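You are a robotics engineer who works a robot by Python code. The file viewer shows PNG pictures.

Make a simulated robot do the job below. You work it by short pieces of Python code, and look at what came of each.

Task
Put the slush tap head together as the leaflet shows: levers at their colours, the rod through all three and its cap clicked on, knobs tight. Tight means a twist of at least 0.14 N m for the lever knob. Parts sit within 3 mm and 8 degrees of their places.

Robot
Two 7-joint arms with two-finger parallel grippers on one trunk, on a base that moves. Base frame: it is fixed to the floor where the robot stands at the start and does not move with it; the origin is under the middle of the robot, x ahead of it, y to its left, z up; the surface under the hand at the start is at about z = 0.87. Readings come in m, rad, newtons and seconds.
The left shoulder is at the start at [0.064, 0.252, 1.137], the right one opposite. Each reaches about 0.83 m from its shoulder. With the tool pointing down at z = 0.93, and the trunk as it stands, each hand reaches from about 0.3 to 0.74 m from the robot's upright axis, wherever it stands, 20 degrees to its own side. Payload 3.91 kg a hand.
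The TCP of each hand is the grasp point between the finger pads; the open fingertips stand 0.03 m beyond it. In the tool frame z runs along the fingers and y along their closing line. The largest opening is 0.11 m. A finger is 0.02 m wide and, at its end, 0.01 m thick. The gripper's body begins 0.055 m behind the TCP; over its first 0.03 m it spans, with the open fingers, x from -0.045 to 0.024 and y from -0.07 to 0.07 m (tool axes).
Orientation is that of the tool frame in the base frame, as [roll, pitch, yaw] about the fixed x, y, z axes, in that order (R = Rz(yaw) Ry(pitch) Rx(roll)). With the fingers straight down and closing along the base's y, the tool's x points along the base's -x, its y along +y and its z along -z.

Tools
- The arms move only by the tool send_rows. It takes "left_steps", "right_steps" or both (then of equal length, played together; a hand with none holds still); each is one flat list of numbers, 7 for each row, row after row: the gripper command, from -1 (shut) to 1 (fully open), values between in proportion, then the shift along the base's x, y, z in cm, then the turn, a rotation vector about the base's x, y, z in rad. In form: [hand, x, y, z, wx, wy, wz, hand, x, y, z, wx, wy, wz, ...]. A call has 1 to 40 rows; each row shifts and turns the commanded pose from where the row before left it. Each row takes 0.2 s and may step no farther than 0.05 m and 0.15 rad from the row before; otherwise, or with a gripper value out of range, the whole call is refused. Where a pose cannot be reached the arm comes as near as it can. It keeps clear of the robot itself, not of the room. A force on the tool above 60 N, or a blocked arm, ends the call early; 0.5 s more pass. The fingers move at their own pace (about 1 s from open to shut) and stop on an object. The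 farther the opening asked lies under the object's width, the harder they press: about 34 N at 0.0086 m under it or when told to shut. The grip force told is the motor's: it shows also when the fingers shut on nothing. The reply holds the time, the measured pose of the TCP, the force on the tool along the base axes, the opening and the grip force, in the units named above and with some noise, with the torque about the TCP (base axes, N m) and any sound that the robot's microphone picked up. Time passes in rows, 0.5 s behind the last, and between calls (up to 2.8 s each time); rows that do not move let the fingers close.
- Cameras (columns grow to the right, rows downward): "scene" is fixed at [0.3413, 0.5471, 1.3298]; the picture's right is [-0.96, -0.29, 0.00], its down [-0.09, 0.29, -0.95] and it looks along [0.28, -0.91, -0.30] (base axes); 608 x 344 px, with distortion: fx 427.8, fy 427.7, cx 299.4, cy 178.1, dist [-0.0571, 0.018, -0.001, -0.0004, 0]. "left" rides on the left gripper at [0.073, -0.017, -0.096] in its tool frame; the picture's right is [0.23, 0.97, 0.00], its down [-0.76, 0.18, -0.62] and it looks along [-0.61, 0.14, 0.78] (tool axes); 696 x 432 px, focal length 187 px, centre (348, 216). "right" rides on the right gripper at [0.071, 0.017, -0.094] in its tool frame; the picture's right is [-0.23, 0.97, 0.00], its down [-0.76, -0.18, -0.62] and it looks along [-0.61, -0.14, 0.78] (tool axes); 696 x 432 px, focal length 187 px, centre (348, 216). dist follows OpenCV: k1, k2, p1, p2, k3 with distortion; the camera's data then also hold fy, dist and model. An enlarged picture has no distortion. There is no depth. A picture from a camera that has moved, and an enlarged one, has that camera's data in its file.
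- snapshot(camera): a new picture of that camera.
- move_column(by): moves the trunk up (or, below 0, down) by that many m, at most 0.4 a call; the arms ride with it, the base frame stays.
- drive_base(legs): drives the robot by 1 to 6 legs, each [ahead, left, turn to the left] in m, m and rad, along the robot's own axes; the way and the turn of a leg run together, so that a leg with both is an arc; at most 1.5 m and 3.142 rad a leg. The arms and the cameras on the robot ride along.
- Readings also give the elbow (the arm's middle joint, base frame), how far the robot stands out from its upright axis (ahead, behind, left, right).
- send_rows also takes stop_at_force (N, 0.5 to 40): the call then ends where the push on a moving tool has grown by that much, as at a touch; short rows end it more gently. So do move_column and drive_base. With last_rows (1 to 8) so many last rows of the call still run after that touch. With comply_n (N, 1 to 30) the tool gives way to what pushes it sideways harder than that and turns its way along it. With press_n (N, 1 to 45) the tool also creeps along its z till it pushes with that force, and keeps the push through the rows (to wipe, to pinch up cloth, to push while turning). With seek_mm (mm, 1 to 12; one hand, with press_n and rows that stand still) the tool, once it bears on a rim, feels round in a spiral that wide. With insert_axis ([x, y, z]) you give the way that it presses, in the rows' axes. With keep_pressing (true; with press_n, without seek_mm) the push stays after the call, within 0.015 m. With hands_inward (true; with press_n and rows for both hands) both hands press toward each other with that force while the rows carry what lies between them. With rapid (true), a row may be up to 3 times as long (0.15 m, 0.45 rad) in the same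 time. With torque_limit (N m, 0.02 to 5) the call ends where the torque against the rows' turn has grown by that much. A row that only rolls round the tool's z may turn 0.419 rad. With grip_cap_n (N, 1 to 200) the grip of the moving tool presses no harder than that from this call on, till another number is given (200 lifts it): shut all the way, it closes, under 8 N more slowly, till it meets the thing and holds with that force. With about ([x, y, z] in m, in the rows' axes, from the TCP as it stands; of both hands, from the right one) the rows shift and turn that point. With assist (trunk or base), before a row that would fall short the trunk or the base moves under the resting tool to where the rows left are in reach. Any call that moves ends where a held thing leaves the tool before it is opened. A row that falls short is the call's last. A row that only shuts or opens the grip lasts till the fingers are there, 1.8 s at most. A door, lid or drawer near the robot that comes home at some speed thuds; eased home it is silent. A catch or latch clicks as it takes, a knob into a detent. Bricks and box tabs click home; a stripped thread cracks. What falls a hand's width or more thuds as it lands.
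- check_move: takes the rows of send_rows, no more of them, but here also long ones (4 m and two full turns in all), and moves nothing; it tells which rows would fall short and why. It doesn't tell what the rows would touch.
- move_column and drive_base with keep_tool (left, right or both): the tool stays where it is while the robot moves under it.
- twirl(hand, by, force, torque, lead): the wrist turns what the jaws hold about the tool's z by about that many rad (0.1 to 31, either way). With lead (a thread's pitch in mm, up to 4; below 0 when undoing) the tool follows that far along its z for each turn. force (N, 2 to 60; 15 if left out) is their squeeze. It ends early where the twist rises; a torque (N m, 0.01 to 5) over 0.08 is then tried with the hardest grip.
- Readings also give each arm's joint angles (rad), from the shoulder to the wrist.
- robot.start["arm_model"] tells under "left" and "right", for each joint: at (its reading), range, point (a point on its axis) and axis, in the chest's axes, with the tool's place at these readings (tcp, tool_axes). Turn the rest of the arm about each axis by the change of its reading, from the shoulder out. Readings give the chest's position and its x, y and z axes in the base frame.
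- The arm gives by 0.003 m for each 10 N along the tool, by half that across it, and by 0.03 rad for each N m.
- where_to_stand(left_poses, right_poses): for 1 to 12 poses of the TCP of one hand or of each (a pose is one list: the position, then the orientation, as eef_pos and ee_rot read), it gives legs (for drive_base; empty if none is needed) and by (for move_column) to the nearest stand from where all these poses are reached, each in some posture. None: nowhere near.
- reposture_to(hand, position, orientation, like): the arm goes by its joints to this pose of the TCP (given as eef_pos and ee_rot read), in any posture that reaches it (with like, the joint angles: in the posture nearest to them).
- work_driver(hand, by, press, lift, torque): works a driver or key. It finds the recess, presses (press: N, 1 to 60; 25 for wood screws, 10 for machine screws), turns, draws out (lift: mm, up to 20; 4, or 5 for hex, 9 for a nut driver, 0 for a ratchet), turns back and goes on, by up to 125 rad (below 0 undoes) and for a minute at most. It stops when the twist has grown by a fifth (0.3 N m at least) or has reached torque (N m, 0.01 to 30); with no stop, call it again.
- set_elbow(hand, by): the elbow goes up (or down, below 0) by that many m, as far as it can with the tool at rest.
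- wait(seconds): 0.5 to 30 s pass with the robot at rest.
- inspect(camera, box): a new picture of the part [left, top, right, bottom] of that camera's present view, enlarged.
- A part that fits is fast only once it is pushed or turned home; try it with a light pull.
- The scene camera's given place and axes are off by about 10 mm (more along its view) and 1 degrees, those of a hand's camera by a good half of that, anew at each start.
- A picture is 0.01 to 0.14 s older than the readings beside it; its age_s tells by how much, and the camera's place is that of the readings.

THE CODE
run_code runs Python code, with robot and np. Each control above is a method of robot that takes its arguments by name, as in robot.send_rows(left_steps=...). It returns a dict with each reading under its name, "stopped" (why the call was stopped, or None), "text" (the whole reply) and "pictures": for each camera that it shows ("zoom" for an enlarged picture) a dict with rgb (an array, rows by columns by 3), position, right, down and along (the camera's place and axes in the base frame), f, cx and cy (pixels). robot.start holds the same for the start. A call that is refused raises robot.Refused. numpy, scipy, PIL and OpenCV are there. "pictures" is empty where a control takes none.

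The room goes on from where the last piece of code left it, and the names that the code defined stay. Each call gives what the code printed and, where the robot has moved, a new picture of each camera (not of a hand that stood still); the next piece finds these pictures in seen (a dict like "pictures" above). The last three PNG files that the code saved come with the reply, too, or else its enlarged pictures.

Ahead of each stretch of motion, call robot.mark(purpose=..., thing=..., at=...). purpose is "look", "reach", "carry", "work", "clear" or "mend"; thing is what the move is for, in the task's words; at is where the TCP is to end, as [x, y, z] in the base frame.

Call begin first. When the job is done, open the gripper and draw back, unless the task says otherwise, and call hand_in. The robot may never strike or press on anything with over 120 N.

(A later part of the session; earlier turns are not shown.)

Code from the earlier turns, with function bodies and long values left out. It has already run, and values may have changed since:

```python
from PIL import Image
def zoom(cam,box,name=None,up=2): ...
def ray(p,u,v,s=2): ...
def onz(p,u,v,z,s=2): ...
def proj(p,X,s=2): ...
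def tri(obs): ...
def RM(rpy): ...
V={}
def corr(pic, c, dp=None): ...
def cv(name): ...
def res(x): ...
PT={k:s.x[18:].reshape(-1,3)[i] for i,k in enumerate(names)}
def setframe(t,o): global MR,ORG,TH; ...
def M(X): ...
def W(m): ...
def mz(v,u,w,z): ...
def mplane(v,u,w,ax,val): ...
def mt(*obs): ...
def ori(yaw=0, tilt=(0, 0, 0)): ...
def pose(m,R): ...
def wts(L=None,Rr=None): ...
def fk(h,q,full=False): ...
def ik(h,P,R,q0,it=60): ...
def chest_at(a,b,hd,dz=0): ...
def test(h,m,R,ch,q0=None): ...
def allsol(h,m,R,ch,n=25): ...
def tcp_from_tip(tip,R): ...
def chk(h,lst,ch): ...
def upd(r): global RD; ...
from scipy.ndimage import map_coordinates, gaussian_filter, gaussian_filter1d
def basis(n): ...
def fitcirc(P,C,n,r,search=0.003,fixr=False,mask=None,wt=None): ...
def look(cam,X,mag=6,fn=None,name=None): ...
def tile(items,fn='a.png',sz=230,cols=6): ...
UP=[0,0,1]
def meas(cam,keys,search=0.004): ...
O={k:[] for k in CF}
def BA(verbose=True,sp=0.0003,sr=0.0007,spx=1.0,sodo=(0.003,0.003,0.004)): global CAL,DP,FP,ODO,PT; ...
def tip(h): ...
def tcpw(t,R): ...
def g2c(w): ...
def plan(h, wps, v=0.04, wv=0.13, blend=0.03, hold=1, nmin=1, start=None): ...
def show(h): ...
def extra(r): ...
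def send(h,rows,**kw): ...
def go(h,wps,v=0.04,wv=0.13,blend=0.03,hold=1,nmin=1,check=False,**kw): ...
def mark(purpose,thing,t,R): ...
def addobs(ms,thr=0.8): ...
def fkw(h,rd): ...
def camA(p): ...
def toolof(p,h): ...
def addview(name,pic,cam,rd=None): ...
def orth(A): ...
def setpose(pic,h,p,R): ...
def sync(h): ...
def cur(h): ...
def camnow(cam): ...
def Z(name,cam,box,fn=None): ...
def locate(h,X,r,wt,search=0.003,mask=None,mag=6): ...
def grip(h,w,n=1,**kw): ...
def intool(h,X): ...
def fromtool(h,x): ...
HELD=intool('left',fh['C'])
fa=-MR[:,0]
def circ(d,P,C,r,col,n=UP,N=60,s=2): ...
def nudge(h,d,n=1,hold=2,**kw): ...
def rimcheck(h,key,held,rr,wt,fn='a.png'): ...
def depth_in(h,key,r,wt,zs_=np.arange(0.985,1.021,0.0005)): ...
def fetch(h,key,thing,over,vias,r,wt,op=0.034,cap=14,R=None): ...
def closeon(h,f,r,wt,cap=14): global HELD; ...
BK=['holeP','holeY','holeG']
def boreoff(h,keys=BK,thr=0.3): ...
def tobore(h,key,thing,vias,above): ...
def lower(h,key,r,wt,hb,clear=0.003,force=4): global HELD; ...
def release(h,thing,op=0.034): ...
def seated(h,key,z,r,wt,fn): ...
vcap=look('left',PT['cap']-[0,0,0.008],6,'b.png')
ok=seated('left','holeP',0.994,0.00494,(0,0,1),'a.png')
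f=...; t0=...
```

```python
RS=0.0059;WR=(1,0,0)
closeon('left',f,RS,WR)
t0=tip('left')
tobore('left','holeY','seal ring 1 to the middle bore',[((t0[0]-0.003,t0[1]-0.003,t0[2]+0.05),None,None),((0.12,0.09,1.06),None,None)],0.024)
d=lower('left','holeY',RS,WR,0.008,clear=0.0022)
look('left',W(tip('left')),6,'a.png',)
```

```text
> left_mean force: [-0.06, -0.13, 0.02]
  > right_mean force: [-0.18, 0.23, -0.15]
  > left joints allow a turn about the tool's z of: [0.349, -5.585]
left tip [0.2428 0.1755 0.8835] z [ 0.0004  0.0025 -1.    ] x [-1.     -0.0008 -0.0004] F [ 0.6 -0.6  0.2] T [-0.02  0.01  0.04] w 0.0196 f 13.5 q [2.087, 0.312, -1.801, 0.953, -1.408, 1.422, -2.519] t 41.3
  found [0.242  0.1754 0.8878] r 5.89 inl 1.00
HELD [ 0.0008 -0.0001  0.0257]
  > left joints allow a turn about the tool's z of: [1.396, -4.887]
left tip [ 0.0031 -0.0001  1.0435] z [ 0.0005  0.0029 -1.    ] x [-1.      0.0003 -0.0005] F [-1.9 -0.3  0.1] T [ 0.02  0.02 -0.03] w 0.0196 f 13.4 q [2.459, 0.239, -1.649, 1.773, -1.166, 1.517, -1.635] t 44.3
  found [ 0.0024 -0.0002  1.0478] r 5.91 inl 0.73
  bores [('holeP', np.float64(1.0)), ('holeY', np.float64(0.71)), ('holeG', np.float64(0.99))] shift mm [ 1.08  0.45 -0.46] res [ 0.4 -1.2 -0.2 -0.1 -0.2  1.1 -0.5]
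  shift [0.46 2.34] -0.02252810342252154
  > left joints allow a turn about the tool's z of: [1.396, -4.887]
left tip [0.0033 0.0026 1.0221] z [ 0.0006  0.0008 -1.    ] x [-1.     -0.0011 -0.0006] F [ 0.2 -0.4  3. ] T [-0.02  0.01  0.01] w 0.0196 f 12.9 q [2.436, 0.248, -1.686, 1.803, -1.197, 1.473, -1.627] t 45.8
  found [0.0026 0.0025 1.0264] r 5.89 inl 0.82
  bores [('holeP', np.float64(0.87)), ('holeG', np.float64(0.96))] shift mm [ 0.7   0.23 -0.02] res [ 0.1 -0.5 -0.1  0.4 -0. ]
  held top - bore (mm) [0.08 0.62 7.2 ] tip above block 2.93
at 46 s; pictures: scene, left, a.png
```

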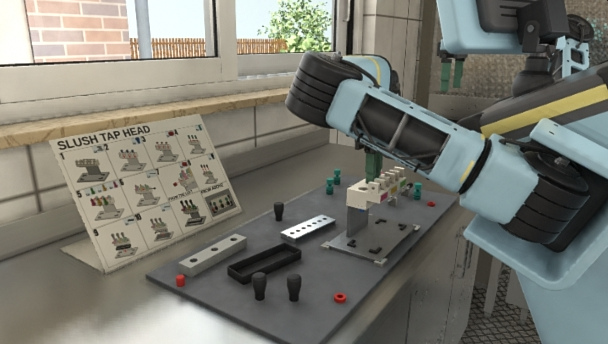

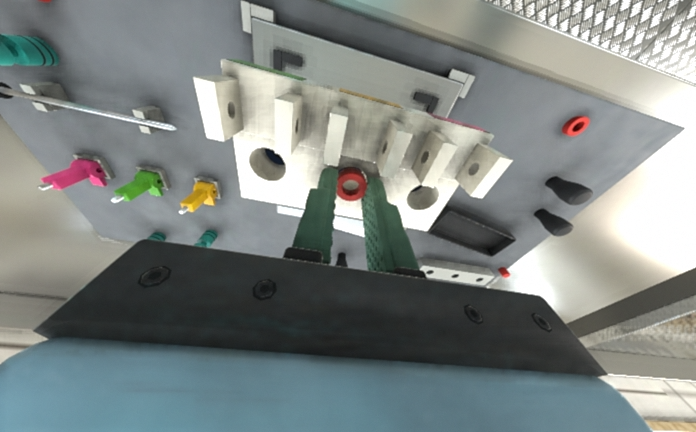

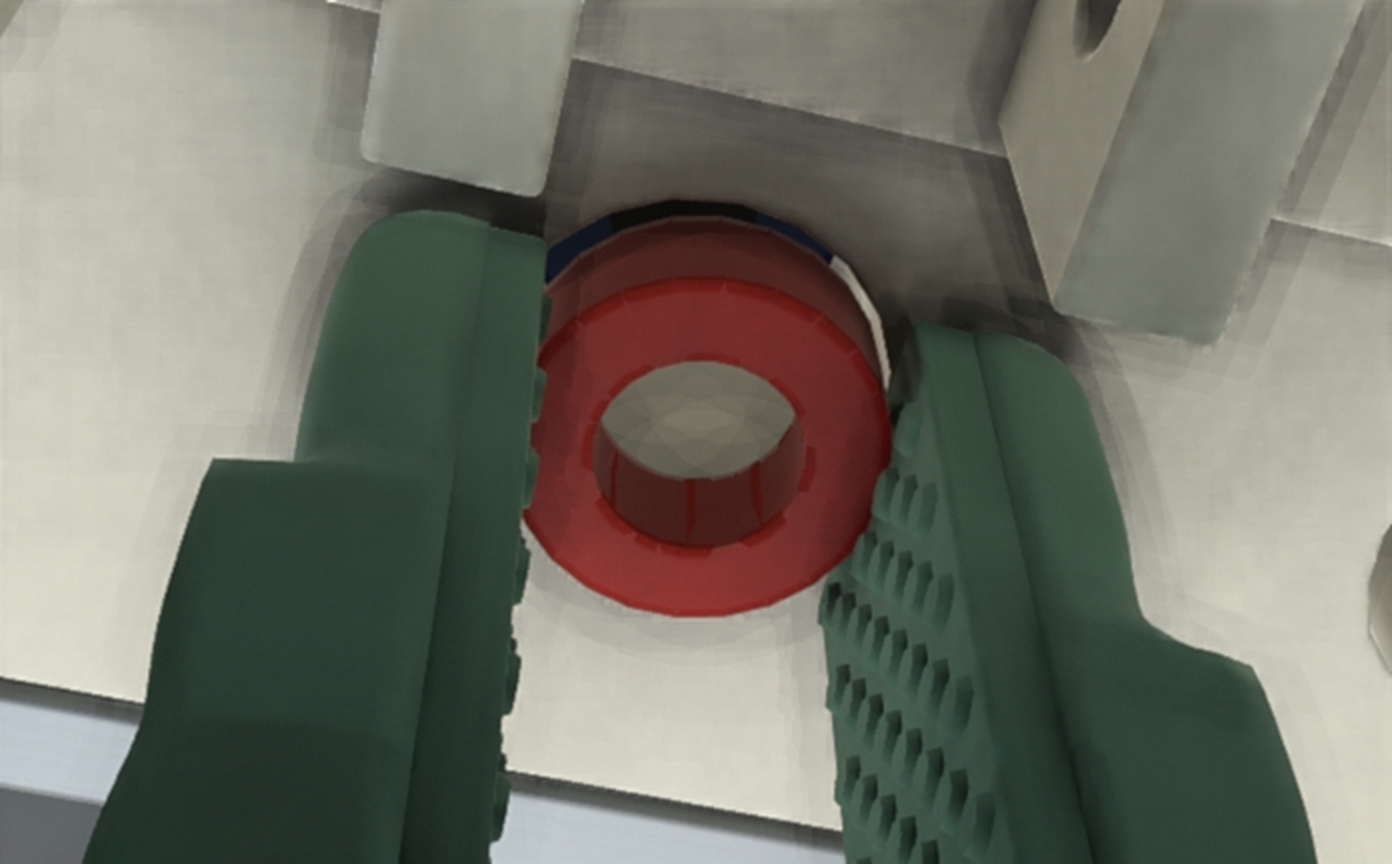

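```python
def height(v,C,r0,wt_top,h0):
    P=cv(v);top=fitcirc(P,C,UP,r0,0.0006,mask=lambda D:(D@fa)<-0.3);best=[]
    img=gaussian_filter(P['rgb'].astype(float),(0.7,0.7,0));n,e1,e2=basis(UP);a=np.linspace(0,2*np.pi,240)[:,None];D=np.cos(a)*e1+np.sin(a)*e2;D=D[D@fa>0.8]
    hs=np.arange(0.003,0.011,0.0001);S=[]
    for h_ in hs:
        uv=proj(P,C+D*top['r']-[0,0,h_],1)-0.5;S.append([map_coordinates(img[...,c],[uv[:,1],uv[:,0]],order=1).mean() for c in range(3)])
    g=np.linalg.norm(np.gradient(np.array(S),axis=0),axis=1);return top['r'],hs[np.argmax(g)]
vs=sorted([k for k in V if k[0]=='v' and k[1:].isdigit()],key=lambda k:int(k[1:]))
print(f['v'],height(f['v'],f['C'],0.0107,None,0.008))
v=O['n1'][-1][0];ff=fitcirc(cv(v),PT['n1'],UP,0.00494,0.003,wt=(0,0,1));print(v,height(v,ff['C'],0.0108,None,0.007))
```

```text
v77 (np.float64(0.010664683316049053), np.float64(0.007999999999999991))
v28 (np.float64(0.010868469612530678), np.float64(0.007299999999999993))
at 46 s; pictures: none, as the robot has not moved
```

```python
def where(h,key,r,wt):
    fh=locate(h,fromtool(h,HELD),r,wt,0.0012)
    t,ob=boreoff(h,[k for k in BK if k!=key]);d=M(fh['C'])-M(PT[key]+t)
    print('  held top - bore (mm)',np.round(d*1000,2),'tip above block',round((tip(h)[2]-M(PT[key]+t)[2])*1000,2));return d
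r=nudge('left',(0,-0.0007,0.0011))
d=where('left','holeY',RS,WR)
```

```text
> left_mean force: [0.69, 0.63, 0.67]
  > right_mean force: [-0.3, -0.09, -0.08]
  > left joints allow a turn about the tool's z of: [1.396, -4.887]
left tip [0.002  0.0011 1.0221] z [ 0.0007  0.0024 -1.    ] x [-1.      0.0002 -0.0007] F [-0.2 -0.2  1. ] T [ 0.01 -0.02  0.05] w 0.0196 f 12.8 q [2.438, 0.246, -1.684, 1.805, -1.197, 1.473, -1.625] t 46.4
  found [0.0012 0.001  1.0263] r 5.95 inl 0.79
  bores [('holeP', np.float64(0.86)), ('holeG', np.float64(0.95))] shift mm [ 0.15 -0.82 -0.15] res [ 0.3 -1.4 -0.2  1.  -0.2]
  held top - bore (mm) [-0.78  0.16  7.25] tip above block 2.98
at 46 s; pictures: scene, 203_zoom.png, 204_zoom.png, 205_zoom.png
```

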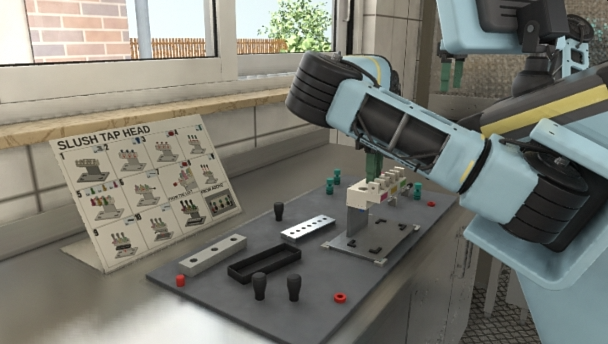

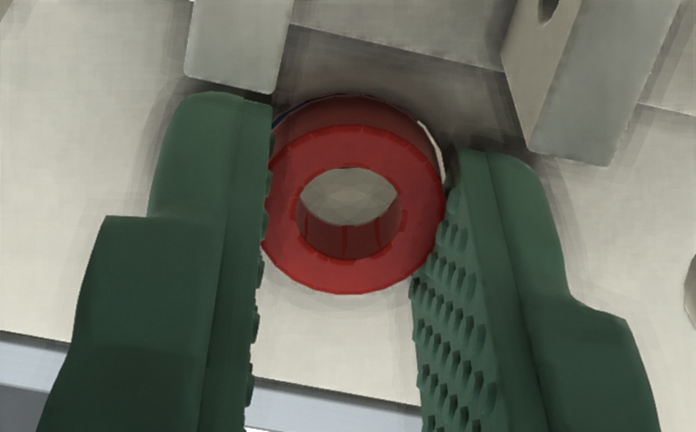

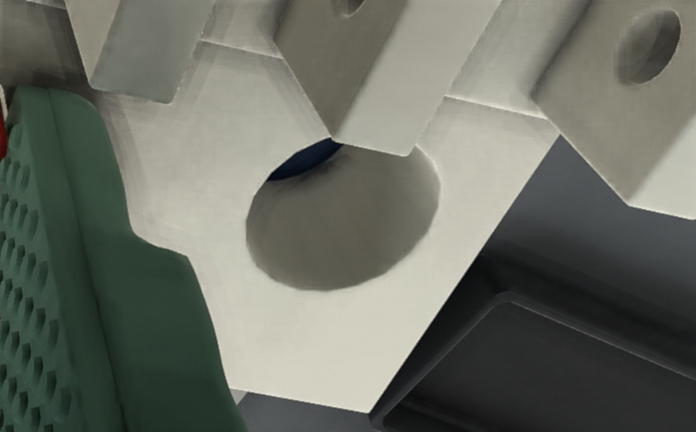

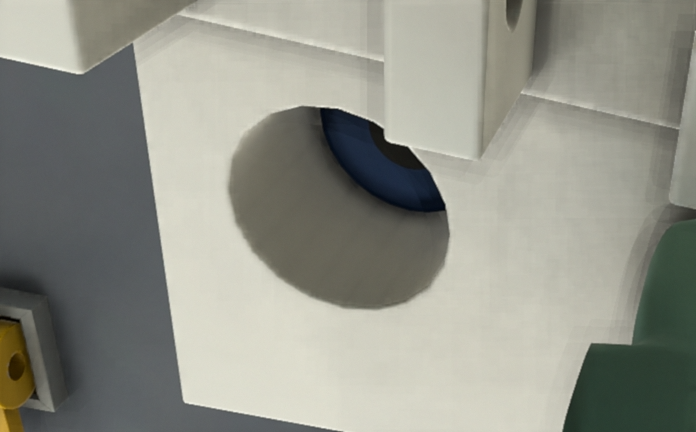

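```python
release('left','seal ring 1',0.032)
ok=seated('left','holeY',1.002,RS,WR,'a.png');print(ok)
```

```text
> left_mean force: [0.24, -0.19, 0.18]
  > right_mean force: [-0.19, 0.15, -0.01]
  > left joints allow a turn about the tool's z of: [1.396, -4.887]
left tip [0.0019 0.001  1.0221] z [ 0.0007  0.0024 -1.    ] x [-1.      0.0003 -0.0007] F [ 0.2  0.6 -0.1] T [ 0.    0.03 -0.01] w 0.0325 f 0.0 q [2.438, 0.246, -1.684, 1.805, -1.197, 1.473, -1.625] t 47.2
  top of part at z 0.9955 side -0.4 inl 0.38
False
at 47 s; pictures: scene, left, a.png
```

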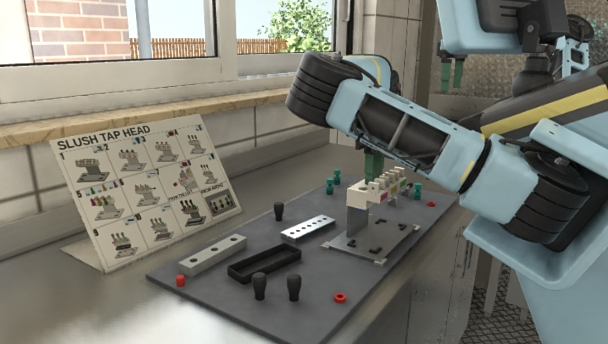

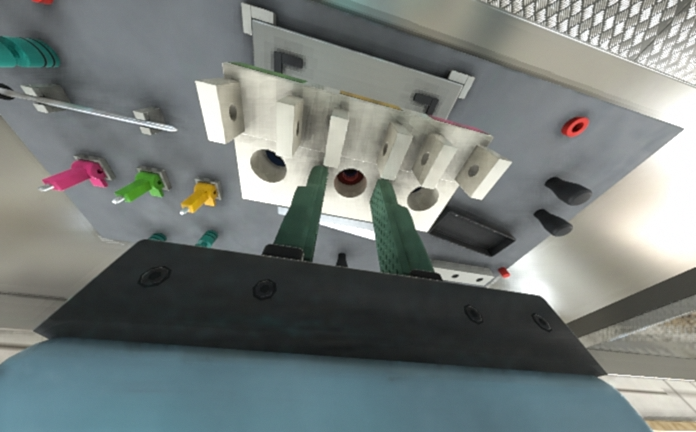

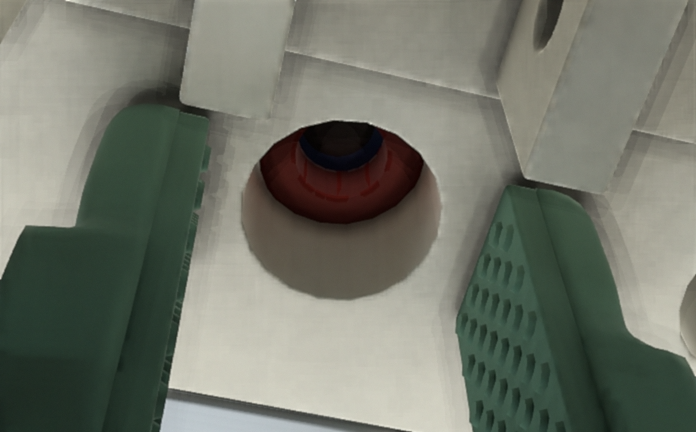

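```python
t0=tip('left');n=M(PT['sealL'])
vias=[((t0[0],t0[1]+0.003,1.075),None,0.032),((-0.04,0.19,1.06),None,0.032)]
c=go('left',vias+[(n+[0,0,0.05],ori(),0.032),(n-[0,0,0.0025],ori(),0.032)],check=True)
if 'every row' in c['text']:
    f,off=fetch('left','sealL','seal ring 2',0.0025,vias,RS,WR,op=0.032)
    if abs(off[0])<0.0025 and abs(off[1])<0.002 and 0.0012<off[2]<0.0042: closeon('left',f,RS,WR)
```

```text
14 rows; every row is in reach
  > left joints allow a turn about the tool's z of: [1.047, -4.887]
left tip [-0.0672  0.2752  0.8836] z [ 0.0007  0.0024 -1.    ] x [-1.     -0.0003 -0.0007] F [-0.5 -0.5 -0.2] T [-0.01  0.01  0.02] w 0.0325 f 0.0 q [2.185, 1.18, -1.887, 2.416, -1.663, 1.414, -1.909] t 50.5
  found [-0.0671  0.2741  0.8872] r 5.89 inl 1.00
offset [ 0.0001 -0.0011  0.0036]
  > left_mean force: [0.23, -0.09, -0.1]
  > right_mean force: [-0.03, 0.26, 0.02]
  > left joints allow a turn about the tool's z of: [1.047, -4.887]
left tip [-0.0672  0.275   0.8836] z [ 0.0007  0.0013 -1.    ] x [-1.     -0.0002 -0.0007] F [0.5 0.4 0.9] T [-0.05  0.02 -0.01] w 0.0198 f 13.1 q [2.185, 1.18, -1.887, 2.416, -1.663, 1.414, -1.909] t 51.7
  found [-0.0673  0.2749  0.8872] r 5.90 inl 0.96
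HELD [ 0.0002 -0.      0.0264]
at 52 s; pictures: scene, left, 214_zoom.png, 217_zoom.png
```

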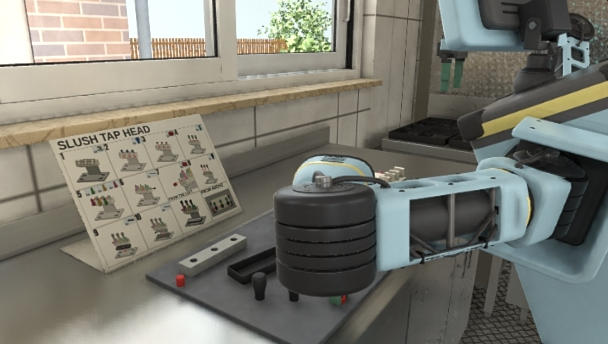

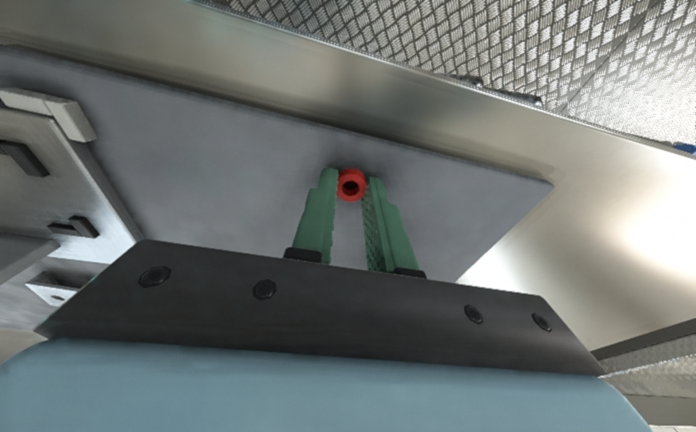

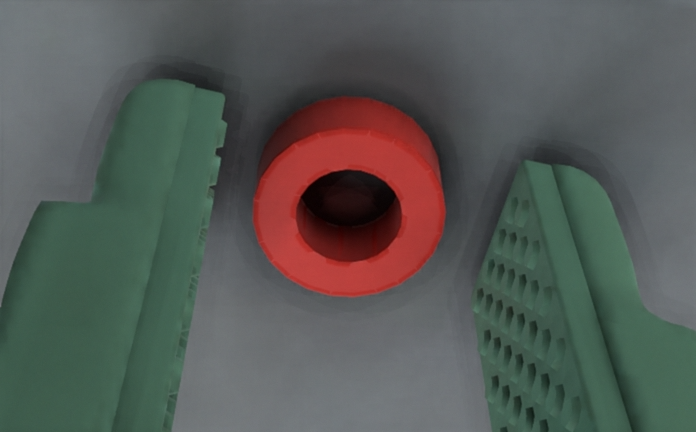

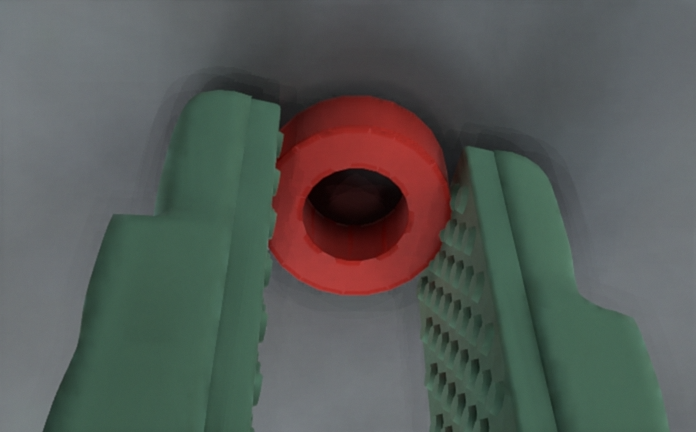

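```python
t0=tip('left')
tobore('left','holeP','seal ring 2 to the bore at pink',[((t0[0]+0.003,t0[1]-0.003,t0[2]+0.05),None,None),((-0.02,0.17,1.075),None,None)],0.024)
d=lower('left','holeP',RS,WR,0.008,clear=0.0027)
look('left',W(tip('left')),6,'a.png',)
```

```text
> left joints allow a turn about the tool's z of: [1.396, -4.887]
left tip [0.0032 0.0563 1.0445] z [ 0.0025  0.0017 -1.    ] x [-1.     -0.0008 -0.0025] F [-0.9 -0.8 -0.7] T [0.01 0.01 0.01] w 0.0195 f 13.0 q [2.431, 0.412, -1.642, 1.901, -1.197, 1.541, -1.674] t 54.5
  found [0.003  0.0563 1.0481] r 5.92 inl 0.71
  bores [('holeP', np.float64(0.6)), ('holeY', np.float64(0.97)), ('holeG', np.float64(0.98))] shift mm [ 0.69 -0.68 -0.23] res [-0.3  0.5  0.2 -0.1 -0.1 -0.  -0.2]
  shift [-0.58 -0.27] -0.022978046020836418
  > left joints allow a turn about the tool's z of: [1.396, -5.061]
left tip [0.0026 0.057  1.0217] z [ 0.0018  0.0008 -1.    ] x [-1.     -0.0003 -0.0018] F [0.1 0.  0.5] T [-0.05  0.   -0.01] w 0.0195 f 13.3 q [2.395, 0.414, -1.663, 1.925, -1.241, 1.51, -1.655] t 56.0
  found [0.0025 0.0569 1.0253] r 5.92 inl 0.92
  bores [('holeY', np.float64(0.97)), ('holeG', np.float64(0.85))] shift mm [ 0.53  0.41 -0.62] res [ 0.1 -0.1 -0.1  0.2 -0.6]
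  held top - bore (mm) [ 0.17 -0.18  6.91] tip above block 3.3
at 56 s; pictures: scene, left, a.png
```

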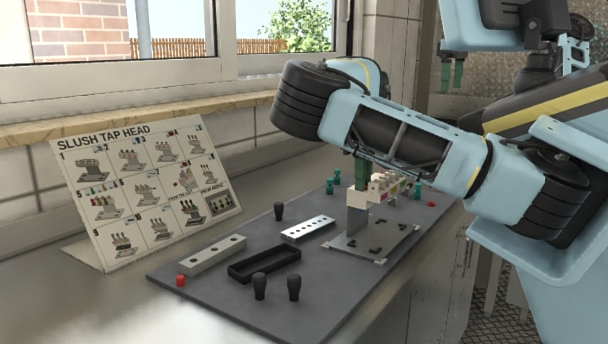

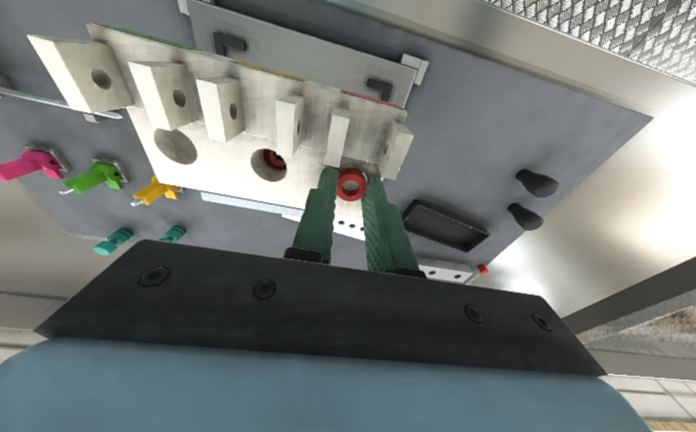

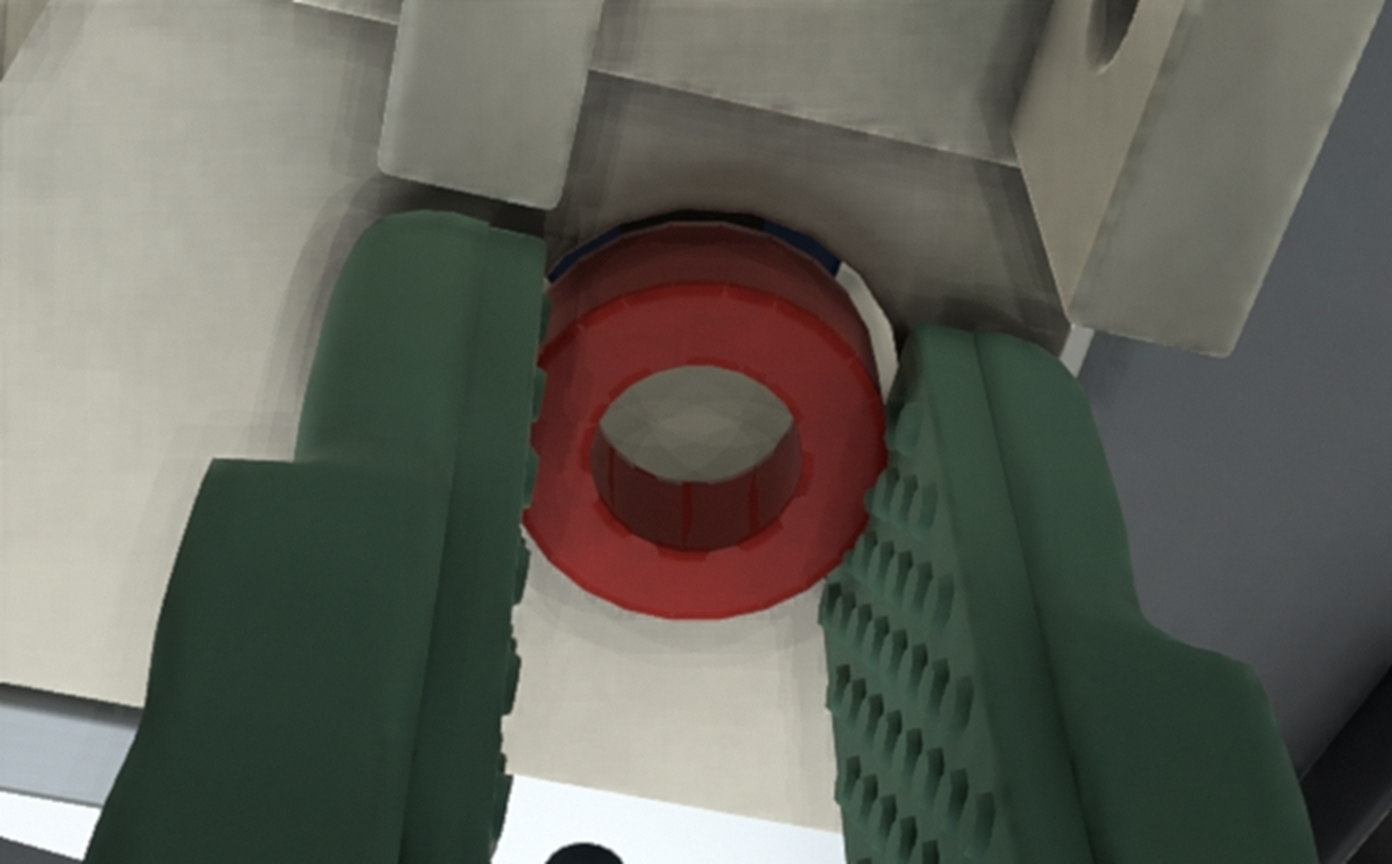

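```python
release('left','seal ring 2',0.032)
ok=seated('left','holeP',0.9945,RS,WR,'a.png');print(ok)
t,ob=boreoff('left')
for k,P,f,v in ob:
    if f['inl']>0.8: O[k].append((v,*f['uv']))
Z('ears1','left',[10,15,260,170],'b.png');Z('ears2','left',[220,70,420,195],'c.png')
```

```text
> left_mean force: [-0.2, -0.39, 2.09]
  > right_mean force: [-0.24, -0.4, 0.3]
  > left joints allow a turn about the tool's z of: [1.396, -5.061]
left tip [0.0028 0.0572 1.0222] z [-0.0006 -0.0038 -1.    ] x [-1.     -0.0004  0.0006] F [-0.5 -0.   3.4] T [ 0.04 -0.01  0.04] w 0.0315 f 0.3 q [2.393, 0.414, -1.662, 1.925, -1.239, 1.51, -1.656] t 56.6
  top of part at z 0.9913 side 0.1 inl 0.39
True
  bores [('holeP', np.float64(0.92)), ('holeY', np.float64(0.93)), ('holeG', np.float64(0.7))] shift mm [ 0.89  0.45 -0.06] res [ 0.1  0.4 -0.3  0.1  0.3 -0.7 -0.1]
at 57 s; pictures: scene, left, a.png, b.png, c.png
```

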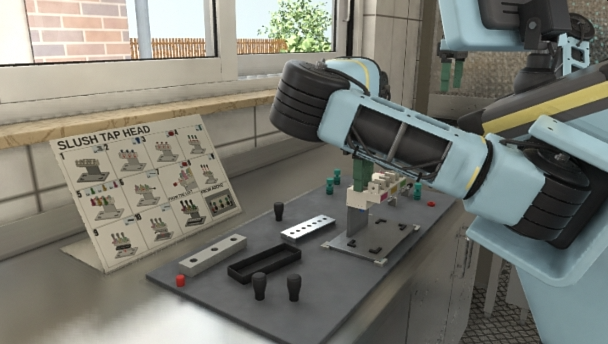

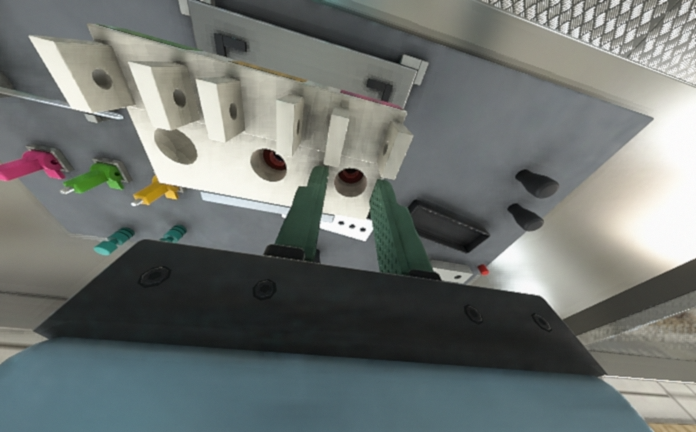

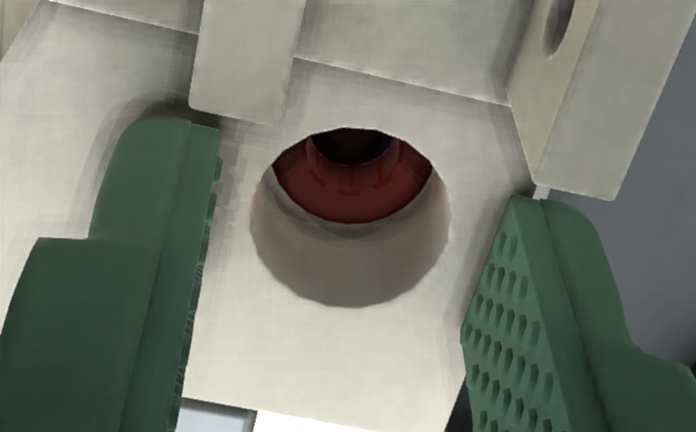

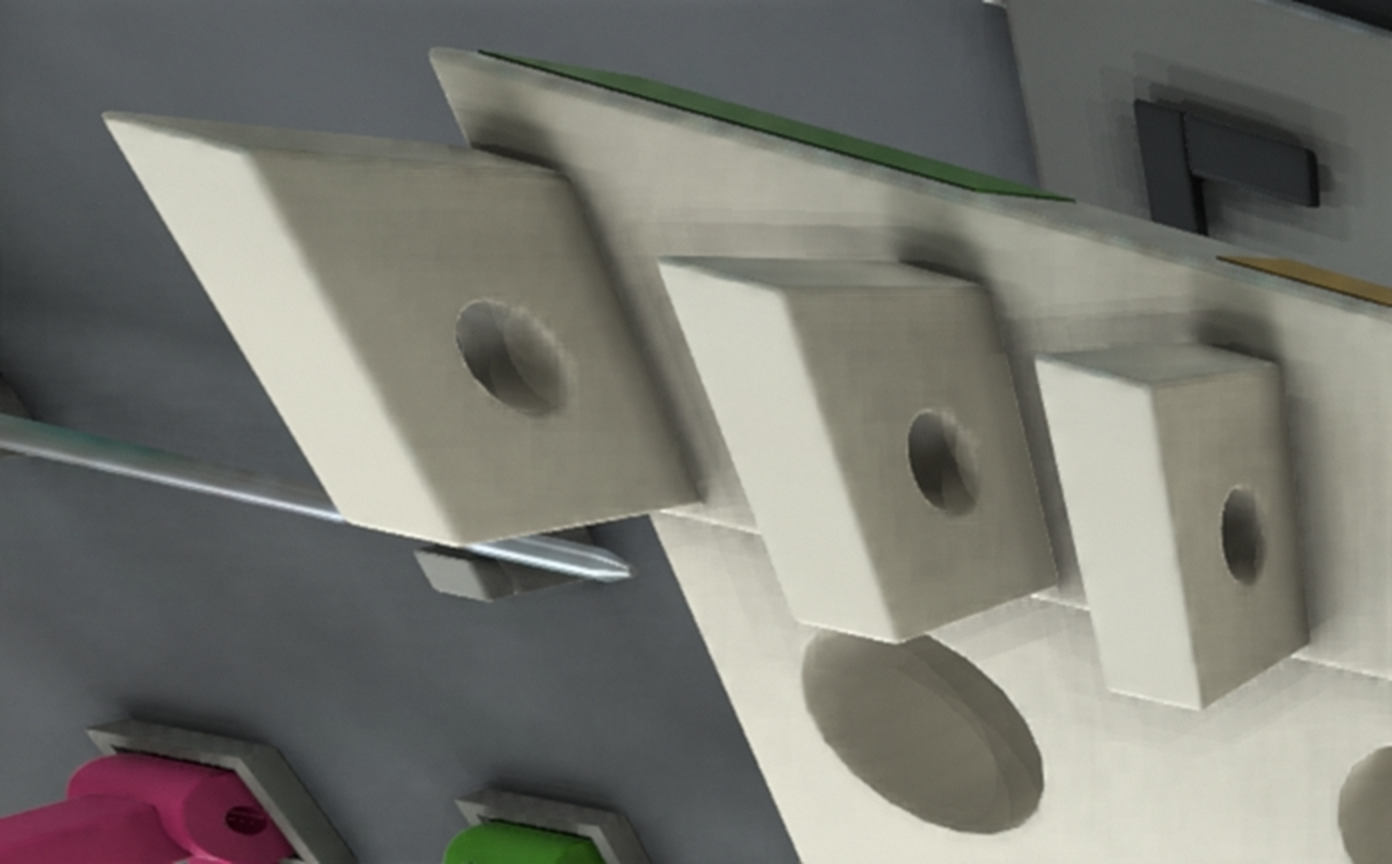

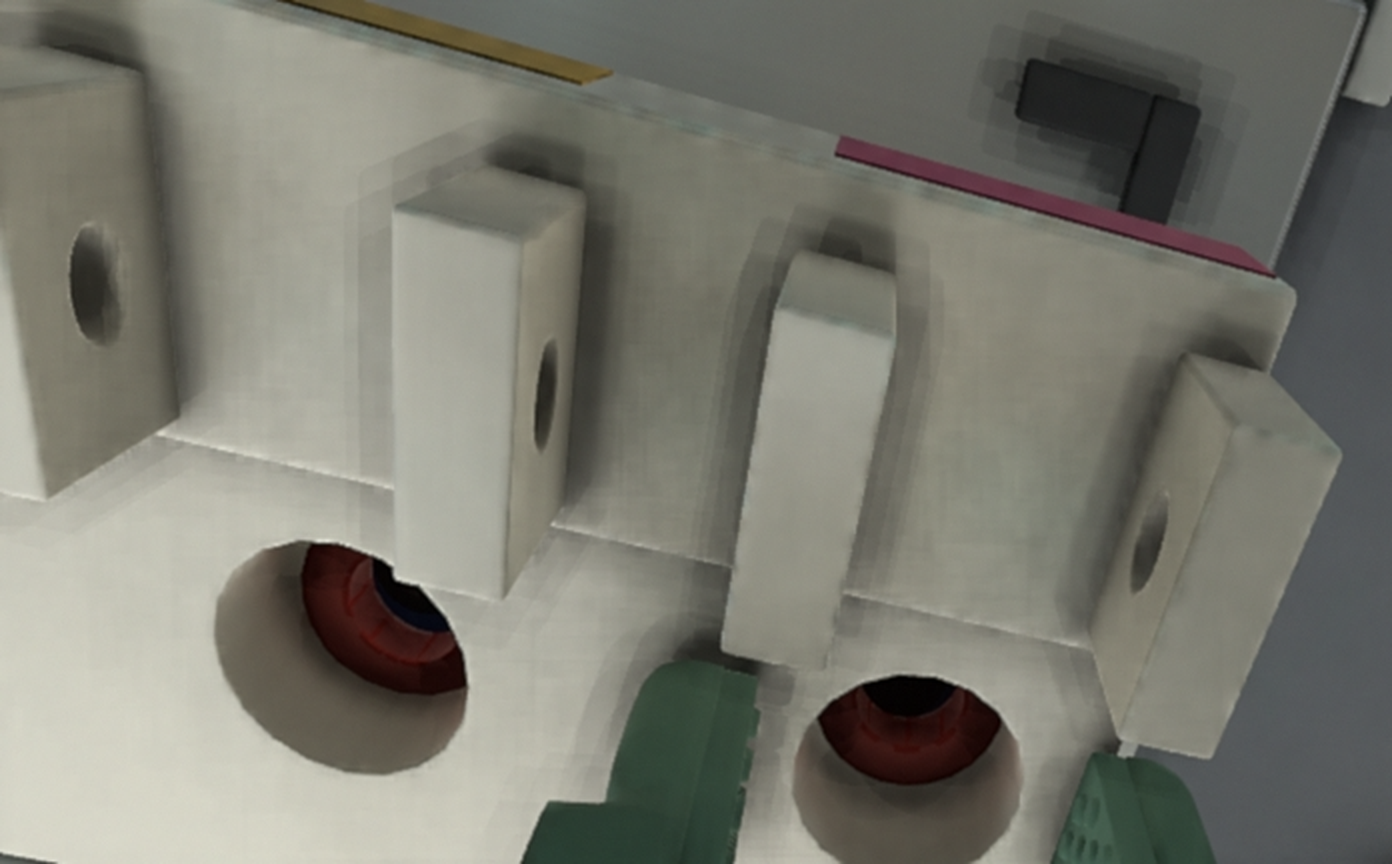

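```python
BA(verbose=False,sp=0.0005,sr=0.0012)
for k in BK: print(k,M(PT[k]))
t,ob=boreoff('left');tm=t@MR;zb=M(PT['holeY'])[2]+tm[2];hy=M(PT['holeY'])+tm
print('ear bases rel. to middle bore',[np.round((mz(v,u,w,zb)-hy)*1000,1)[:2] for v,u,w in [('ears1',568,175),('ears1',703,500),('ears1',985,283),('ears1',1057,587),('ears1',1279,365),('ears1',1308,642),('ears2',584,192),('ears2',566,512),('ears2',1185,352),('ears2',1090,640)]])
for v,u,w,bb in [('ears1',512,357,-0.0665),('ears1',943,462,-0.0355),('ears1',1243,535,-0.0115),('ears2',545,394,0.0195),('ears2',1149,542,0.0665)]:
    X=mplane(v,u,w,1,hy[1]+bb);f=fitcirc(cv(v),W(X),MR[:,1],0.0037,0.001);print(np.round((X-hy)*1000,1),np.round((M(f['C'])-hy)*1000,1),f['r'],f['inl'])
print('ear top',np.round((mplane('ears1',247,152,1,hy[1]-0.0665)-hy)*1000,1),np.round((mplane('ears1',455,541,1,hy[1]-0.0665)-hy)*1000,1))
zm=0.8797
P=cv(vcap);c0=PT['cap']
fb=fitcirc(P,np.r_[c0[:2],zm],UP,0.008,0.003,mask=lambda D:(D@(MR@np.array([-0.72,-0.69,0])))>0.1,wt=(-1,0.7,0.7));print('cap bottom',M(fb['C']),fb['r'],fb['inl'])
for zt in (0.014,0.016,0.018):
    ft=fitcirc(P,np.r_[fb['C'][:2],zm+zt],UP,0.008,0.002,mask=lambda D:(D@(MR@np.array([-0.72,-0.69,0])))<-0.1,wt=(-1,0.7,0.7));print('cap top',M(ft['C']),ft['r'],ft['inl'])
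```

```text
cal mm/mrad
 [[-13.   12.3 -21.3   1.  -12.6  -9.2]
 [ -2.1   0.5  17.1  -3.5   1.1  -2.6]
 [ -3.6  -7.7 -14.    1.6  -2.5  -1.7]] 
sd
 [[2.  3.  1.7 2.3 1.8 1.3]
 [0.3 1.3 1.6 1.6 1.4 1.4]
 [0.3 1.3 1.6 1.9 1.5 1.4]] FP [-0.0006  0.     -0.0002] odo [ 0.0006  0.0012 -0.0011] cost 21.3
holeP [0.0019 0.0568 1.0189]
holeY [0.0019 0.0018 1.0191]
holeG [ 0.002  -0.0532  1.0192]
  bores [('holeP', np.float64(0.88)), ('holeY', np.float64(0.88)), ('holeG', np.float64(0.68))] shift mm [0.81 0.38 0.03] res [-0.1  0.2 -0.   0.2  0.1 -0.7  0. ]
ear bases rel. to middle bore [array([-43.7, -69. ]), array([-19.7, -68.8]), array([-44. , -37.3]), array([-19.3, -37.3]), array([-43.8, -13.1]), array([-19.7, -13. ]), array([-43.8,  18.9]), array([-19.3,  19.5]), array([-43.9,  67.6]), array([-18.8,  68. ])]
[-32.4 -66.5  13.6] [-32.2 -66.5  13.6] 0.003542837270292243 0.8083333333333333
[-32.3 -35.5  13.2] [-32.1 -35.5  13. ] 0.0038649468066120486 0.6166666666666667
[-32.5 -11.5  13.6] [-32.2 -11.5  13.4] 0.0037117630761604272 0.8083333333333333
[-32.4  19.5  13. ] [-32.1  19.5  12.7] 0.003739998428853019 0.975
[-32.6  66.5  13.6] [-32.4  66.5  13.8] 0.0037287312537841537 0.8666666666666667
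ear top [-43.9 -66.5  23.9] [-20.9 -66.5  24.2]
cap bottom [0.2098 0.4056 0.8797] 0.007997950920054344 0.4666666666666667
cap top [0.2107 0.4069 0.8937] 0.007963113953847635 0.475
cap top [0.21   0.4058 0.8957] 0.007837263857625365 0.475
cap top [0.2094 0.4047 0.8977] 0.007710926622026279 0.475
at 57 s; pictures: 241_zoom.png, 242_zoom.png, 243_zoom.png
```

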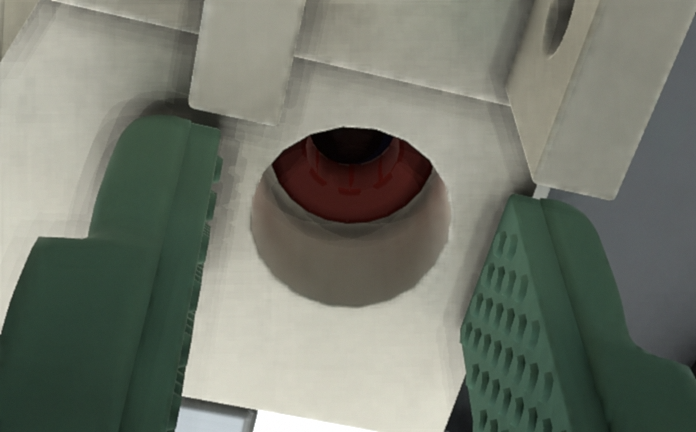

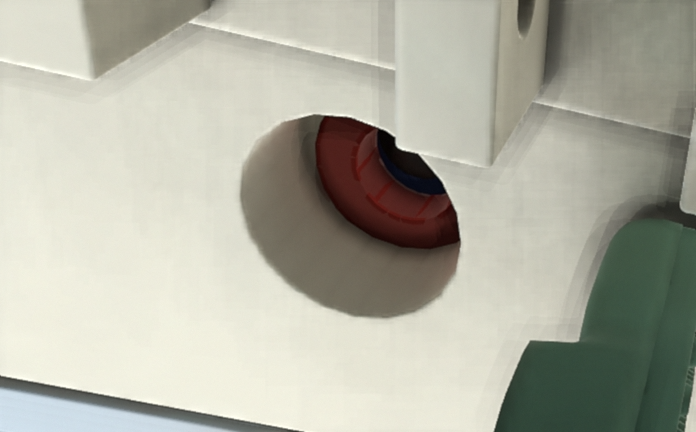

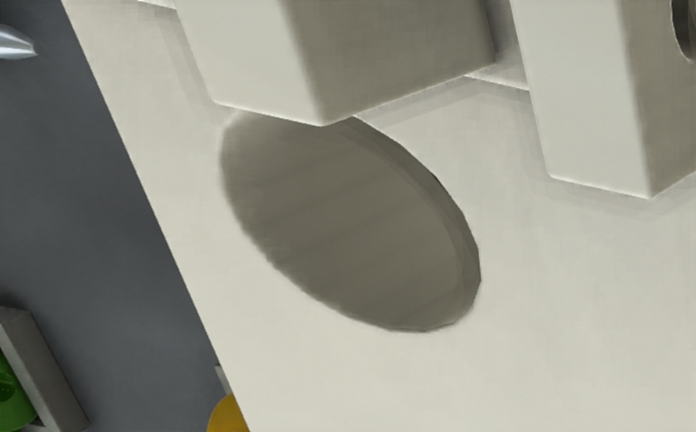

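```python
t0=tip('left');cp=np.array([0.2098,0.4056,0.8797]);PT['capb']=W(cp)
wp=[((t0[0]+0.003,t0[1]+0.003,1.075),ori(),0.032),((0.12,0.25,1.06),ori(50),0.032),(cp+[0,0,0.06],ori(90),0.032),(cp+[0,0,0.0075],ori(90),0.032)]
c=go('left',wp,blend=0.02,check=True)
if 'every row' in c['text']:
    mark('reach','rod cap',wp[-1][0],ori(90))
    go('left',wp,blend=0.02)
    vc=look('left',W(cp+[0,0,0.01]),6,'a.png');P=cv(vc)
    fb=fitcirc(P,PT['capb'],UP,0.008,0.003,mask=lambda D:(D@MR[:,1])<-0.1,wt=(-1,0.7,0.7));print('cap bottom',M(fb['C']),fb['r'],fb['inl'],M(fb['C'])-tip('left'))
```

```text
18 rows; every row is in reach
  > left joints allow a turn about the tool's z of: [1.745, -4.363]
left tip [0.2085 0.4064 0.8851] z [-0.0003 -0.0003 -1.    ] x [ 0.0017 -1.      0.0003] F [ 0.6  0.9 -0.1] T [ 0.03 -0.    0.02] w 0.0315 f 0.0 q [2.122, 0.764, -1.892, 1.08, -1.386, 1.379, -1.281] t 60.5
cap bottom [0.2086 0.4082 0.8797] 0.007966637550882966 0.4666666666666667 [ 0.0001  0.0018 -0.0054]
at 61 s; pictures: scene, left, a.png
```

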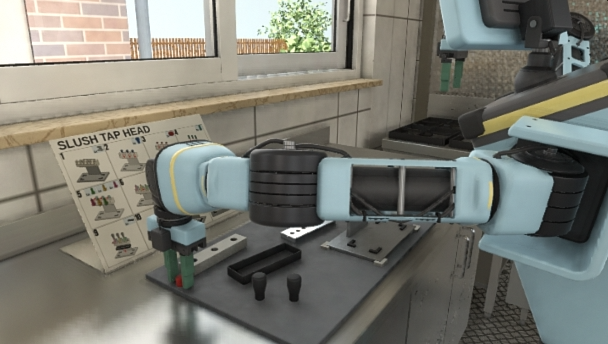

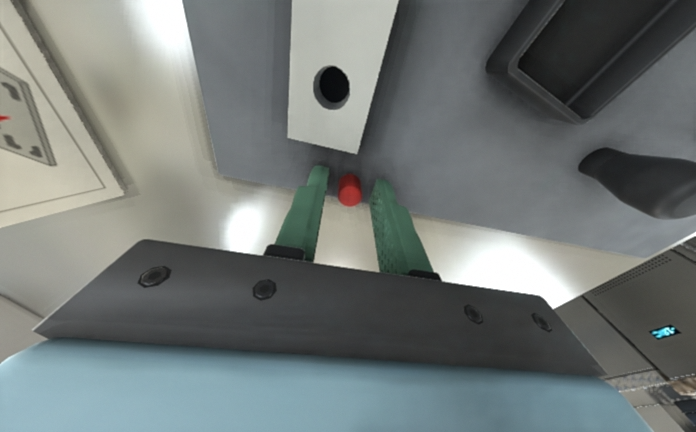

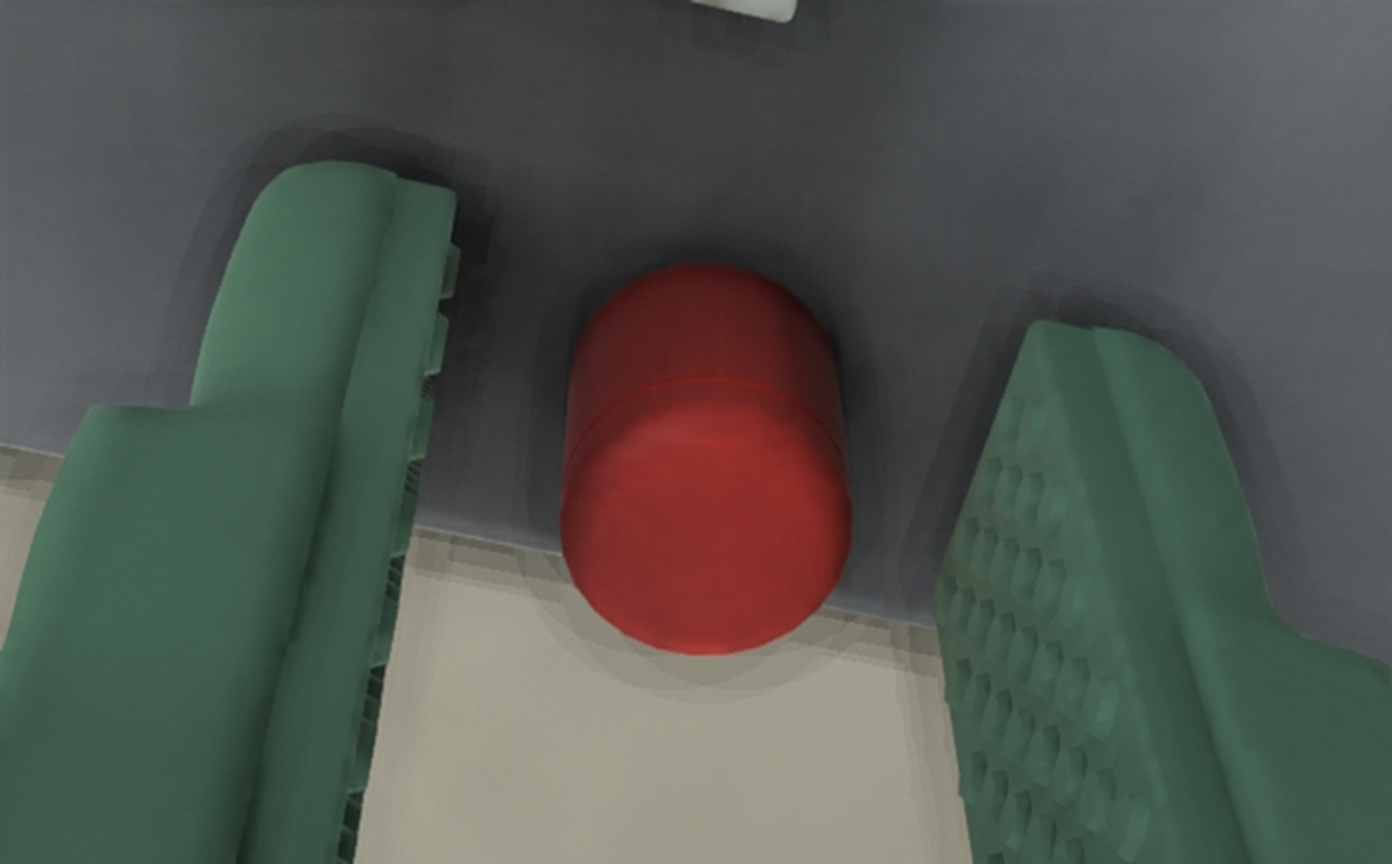

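```python
f1=fitcirc(cv(vcap),PT['capb'],UP,0.008,0.003,mask=lambda D:(D@(MR@np.array([-0.72,-0.69,0])))>0.1,wt=(-1,0.7,0.7))
O['capb']=[(vcap,*f1['uv']),(vc,*fb['uv'])]
grip('left',0.0,1,grip_cap_n=200)
vc2=look('left',W(cp+[0,0,0.01]),6,'a.png');P=cv(vc2)
fb=fitcirc(P,fb['C'],UP,0.008,0.002,fixr=True,mask=lambda D:(D@MR[:,1])<-0.4,wt=(-1,0.7,0.7));CAPH=intool('left',fb['C']);print(CAPH,fb['inl'])
RCAP=ori(90,(-90,0,0));print(MR.T@RCAP)
t0=tip('left')
wp=[(t0+[0,0,0.06],ori(90),None),((0.12,0.34,1.02),ori(90,(-35,0,0)),None),((-0.03,0.24,1.035),RCAP,None)]
c=go('left',wp,blend=0.02,check=True)
```

```text
> left_mean force: [0.21, 0.01, -0.11]
  > right_mean force: [-0.16, 0.03, -0.03]
  > left joints allow a turn about the tool's z of: [1.745, -4.363]
left tip [0.2084 0.4061 0.8851] z [-0.0003 -0.0003 -1.    ] x [ 0.0014 -1.      0.0003] F [0.4 0.7 0.3] T [-0.01 -0.01  0.02] w 0.0146 f 34.1 q [2.122, 0.764, -1.892, 1.082, -1.386, 1.379, -1.281] t 61.3
[-0.0021  0.      0.0354] 0.3416666666666667
[[-0. -1. -0.]
 [-0.  0. -1.]
 [ 1. -0. -0.]]
17 rows; every row is in reach
at 61 s; pictures: scene, left, a.png
```

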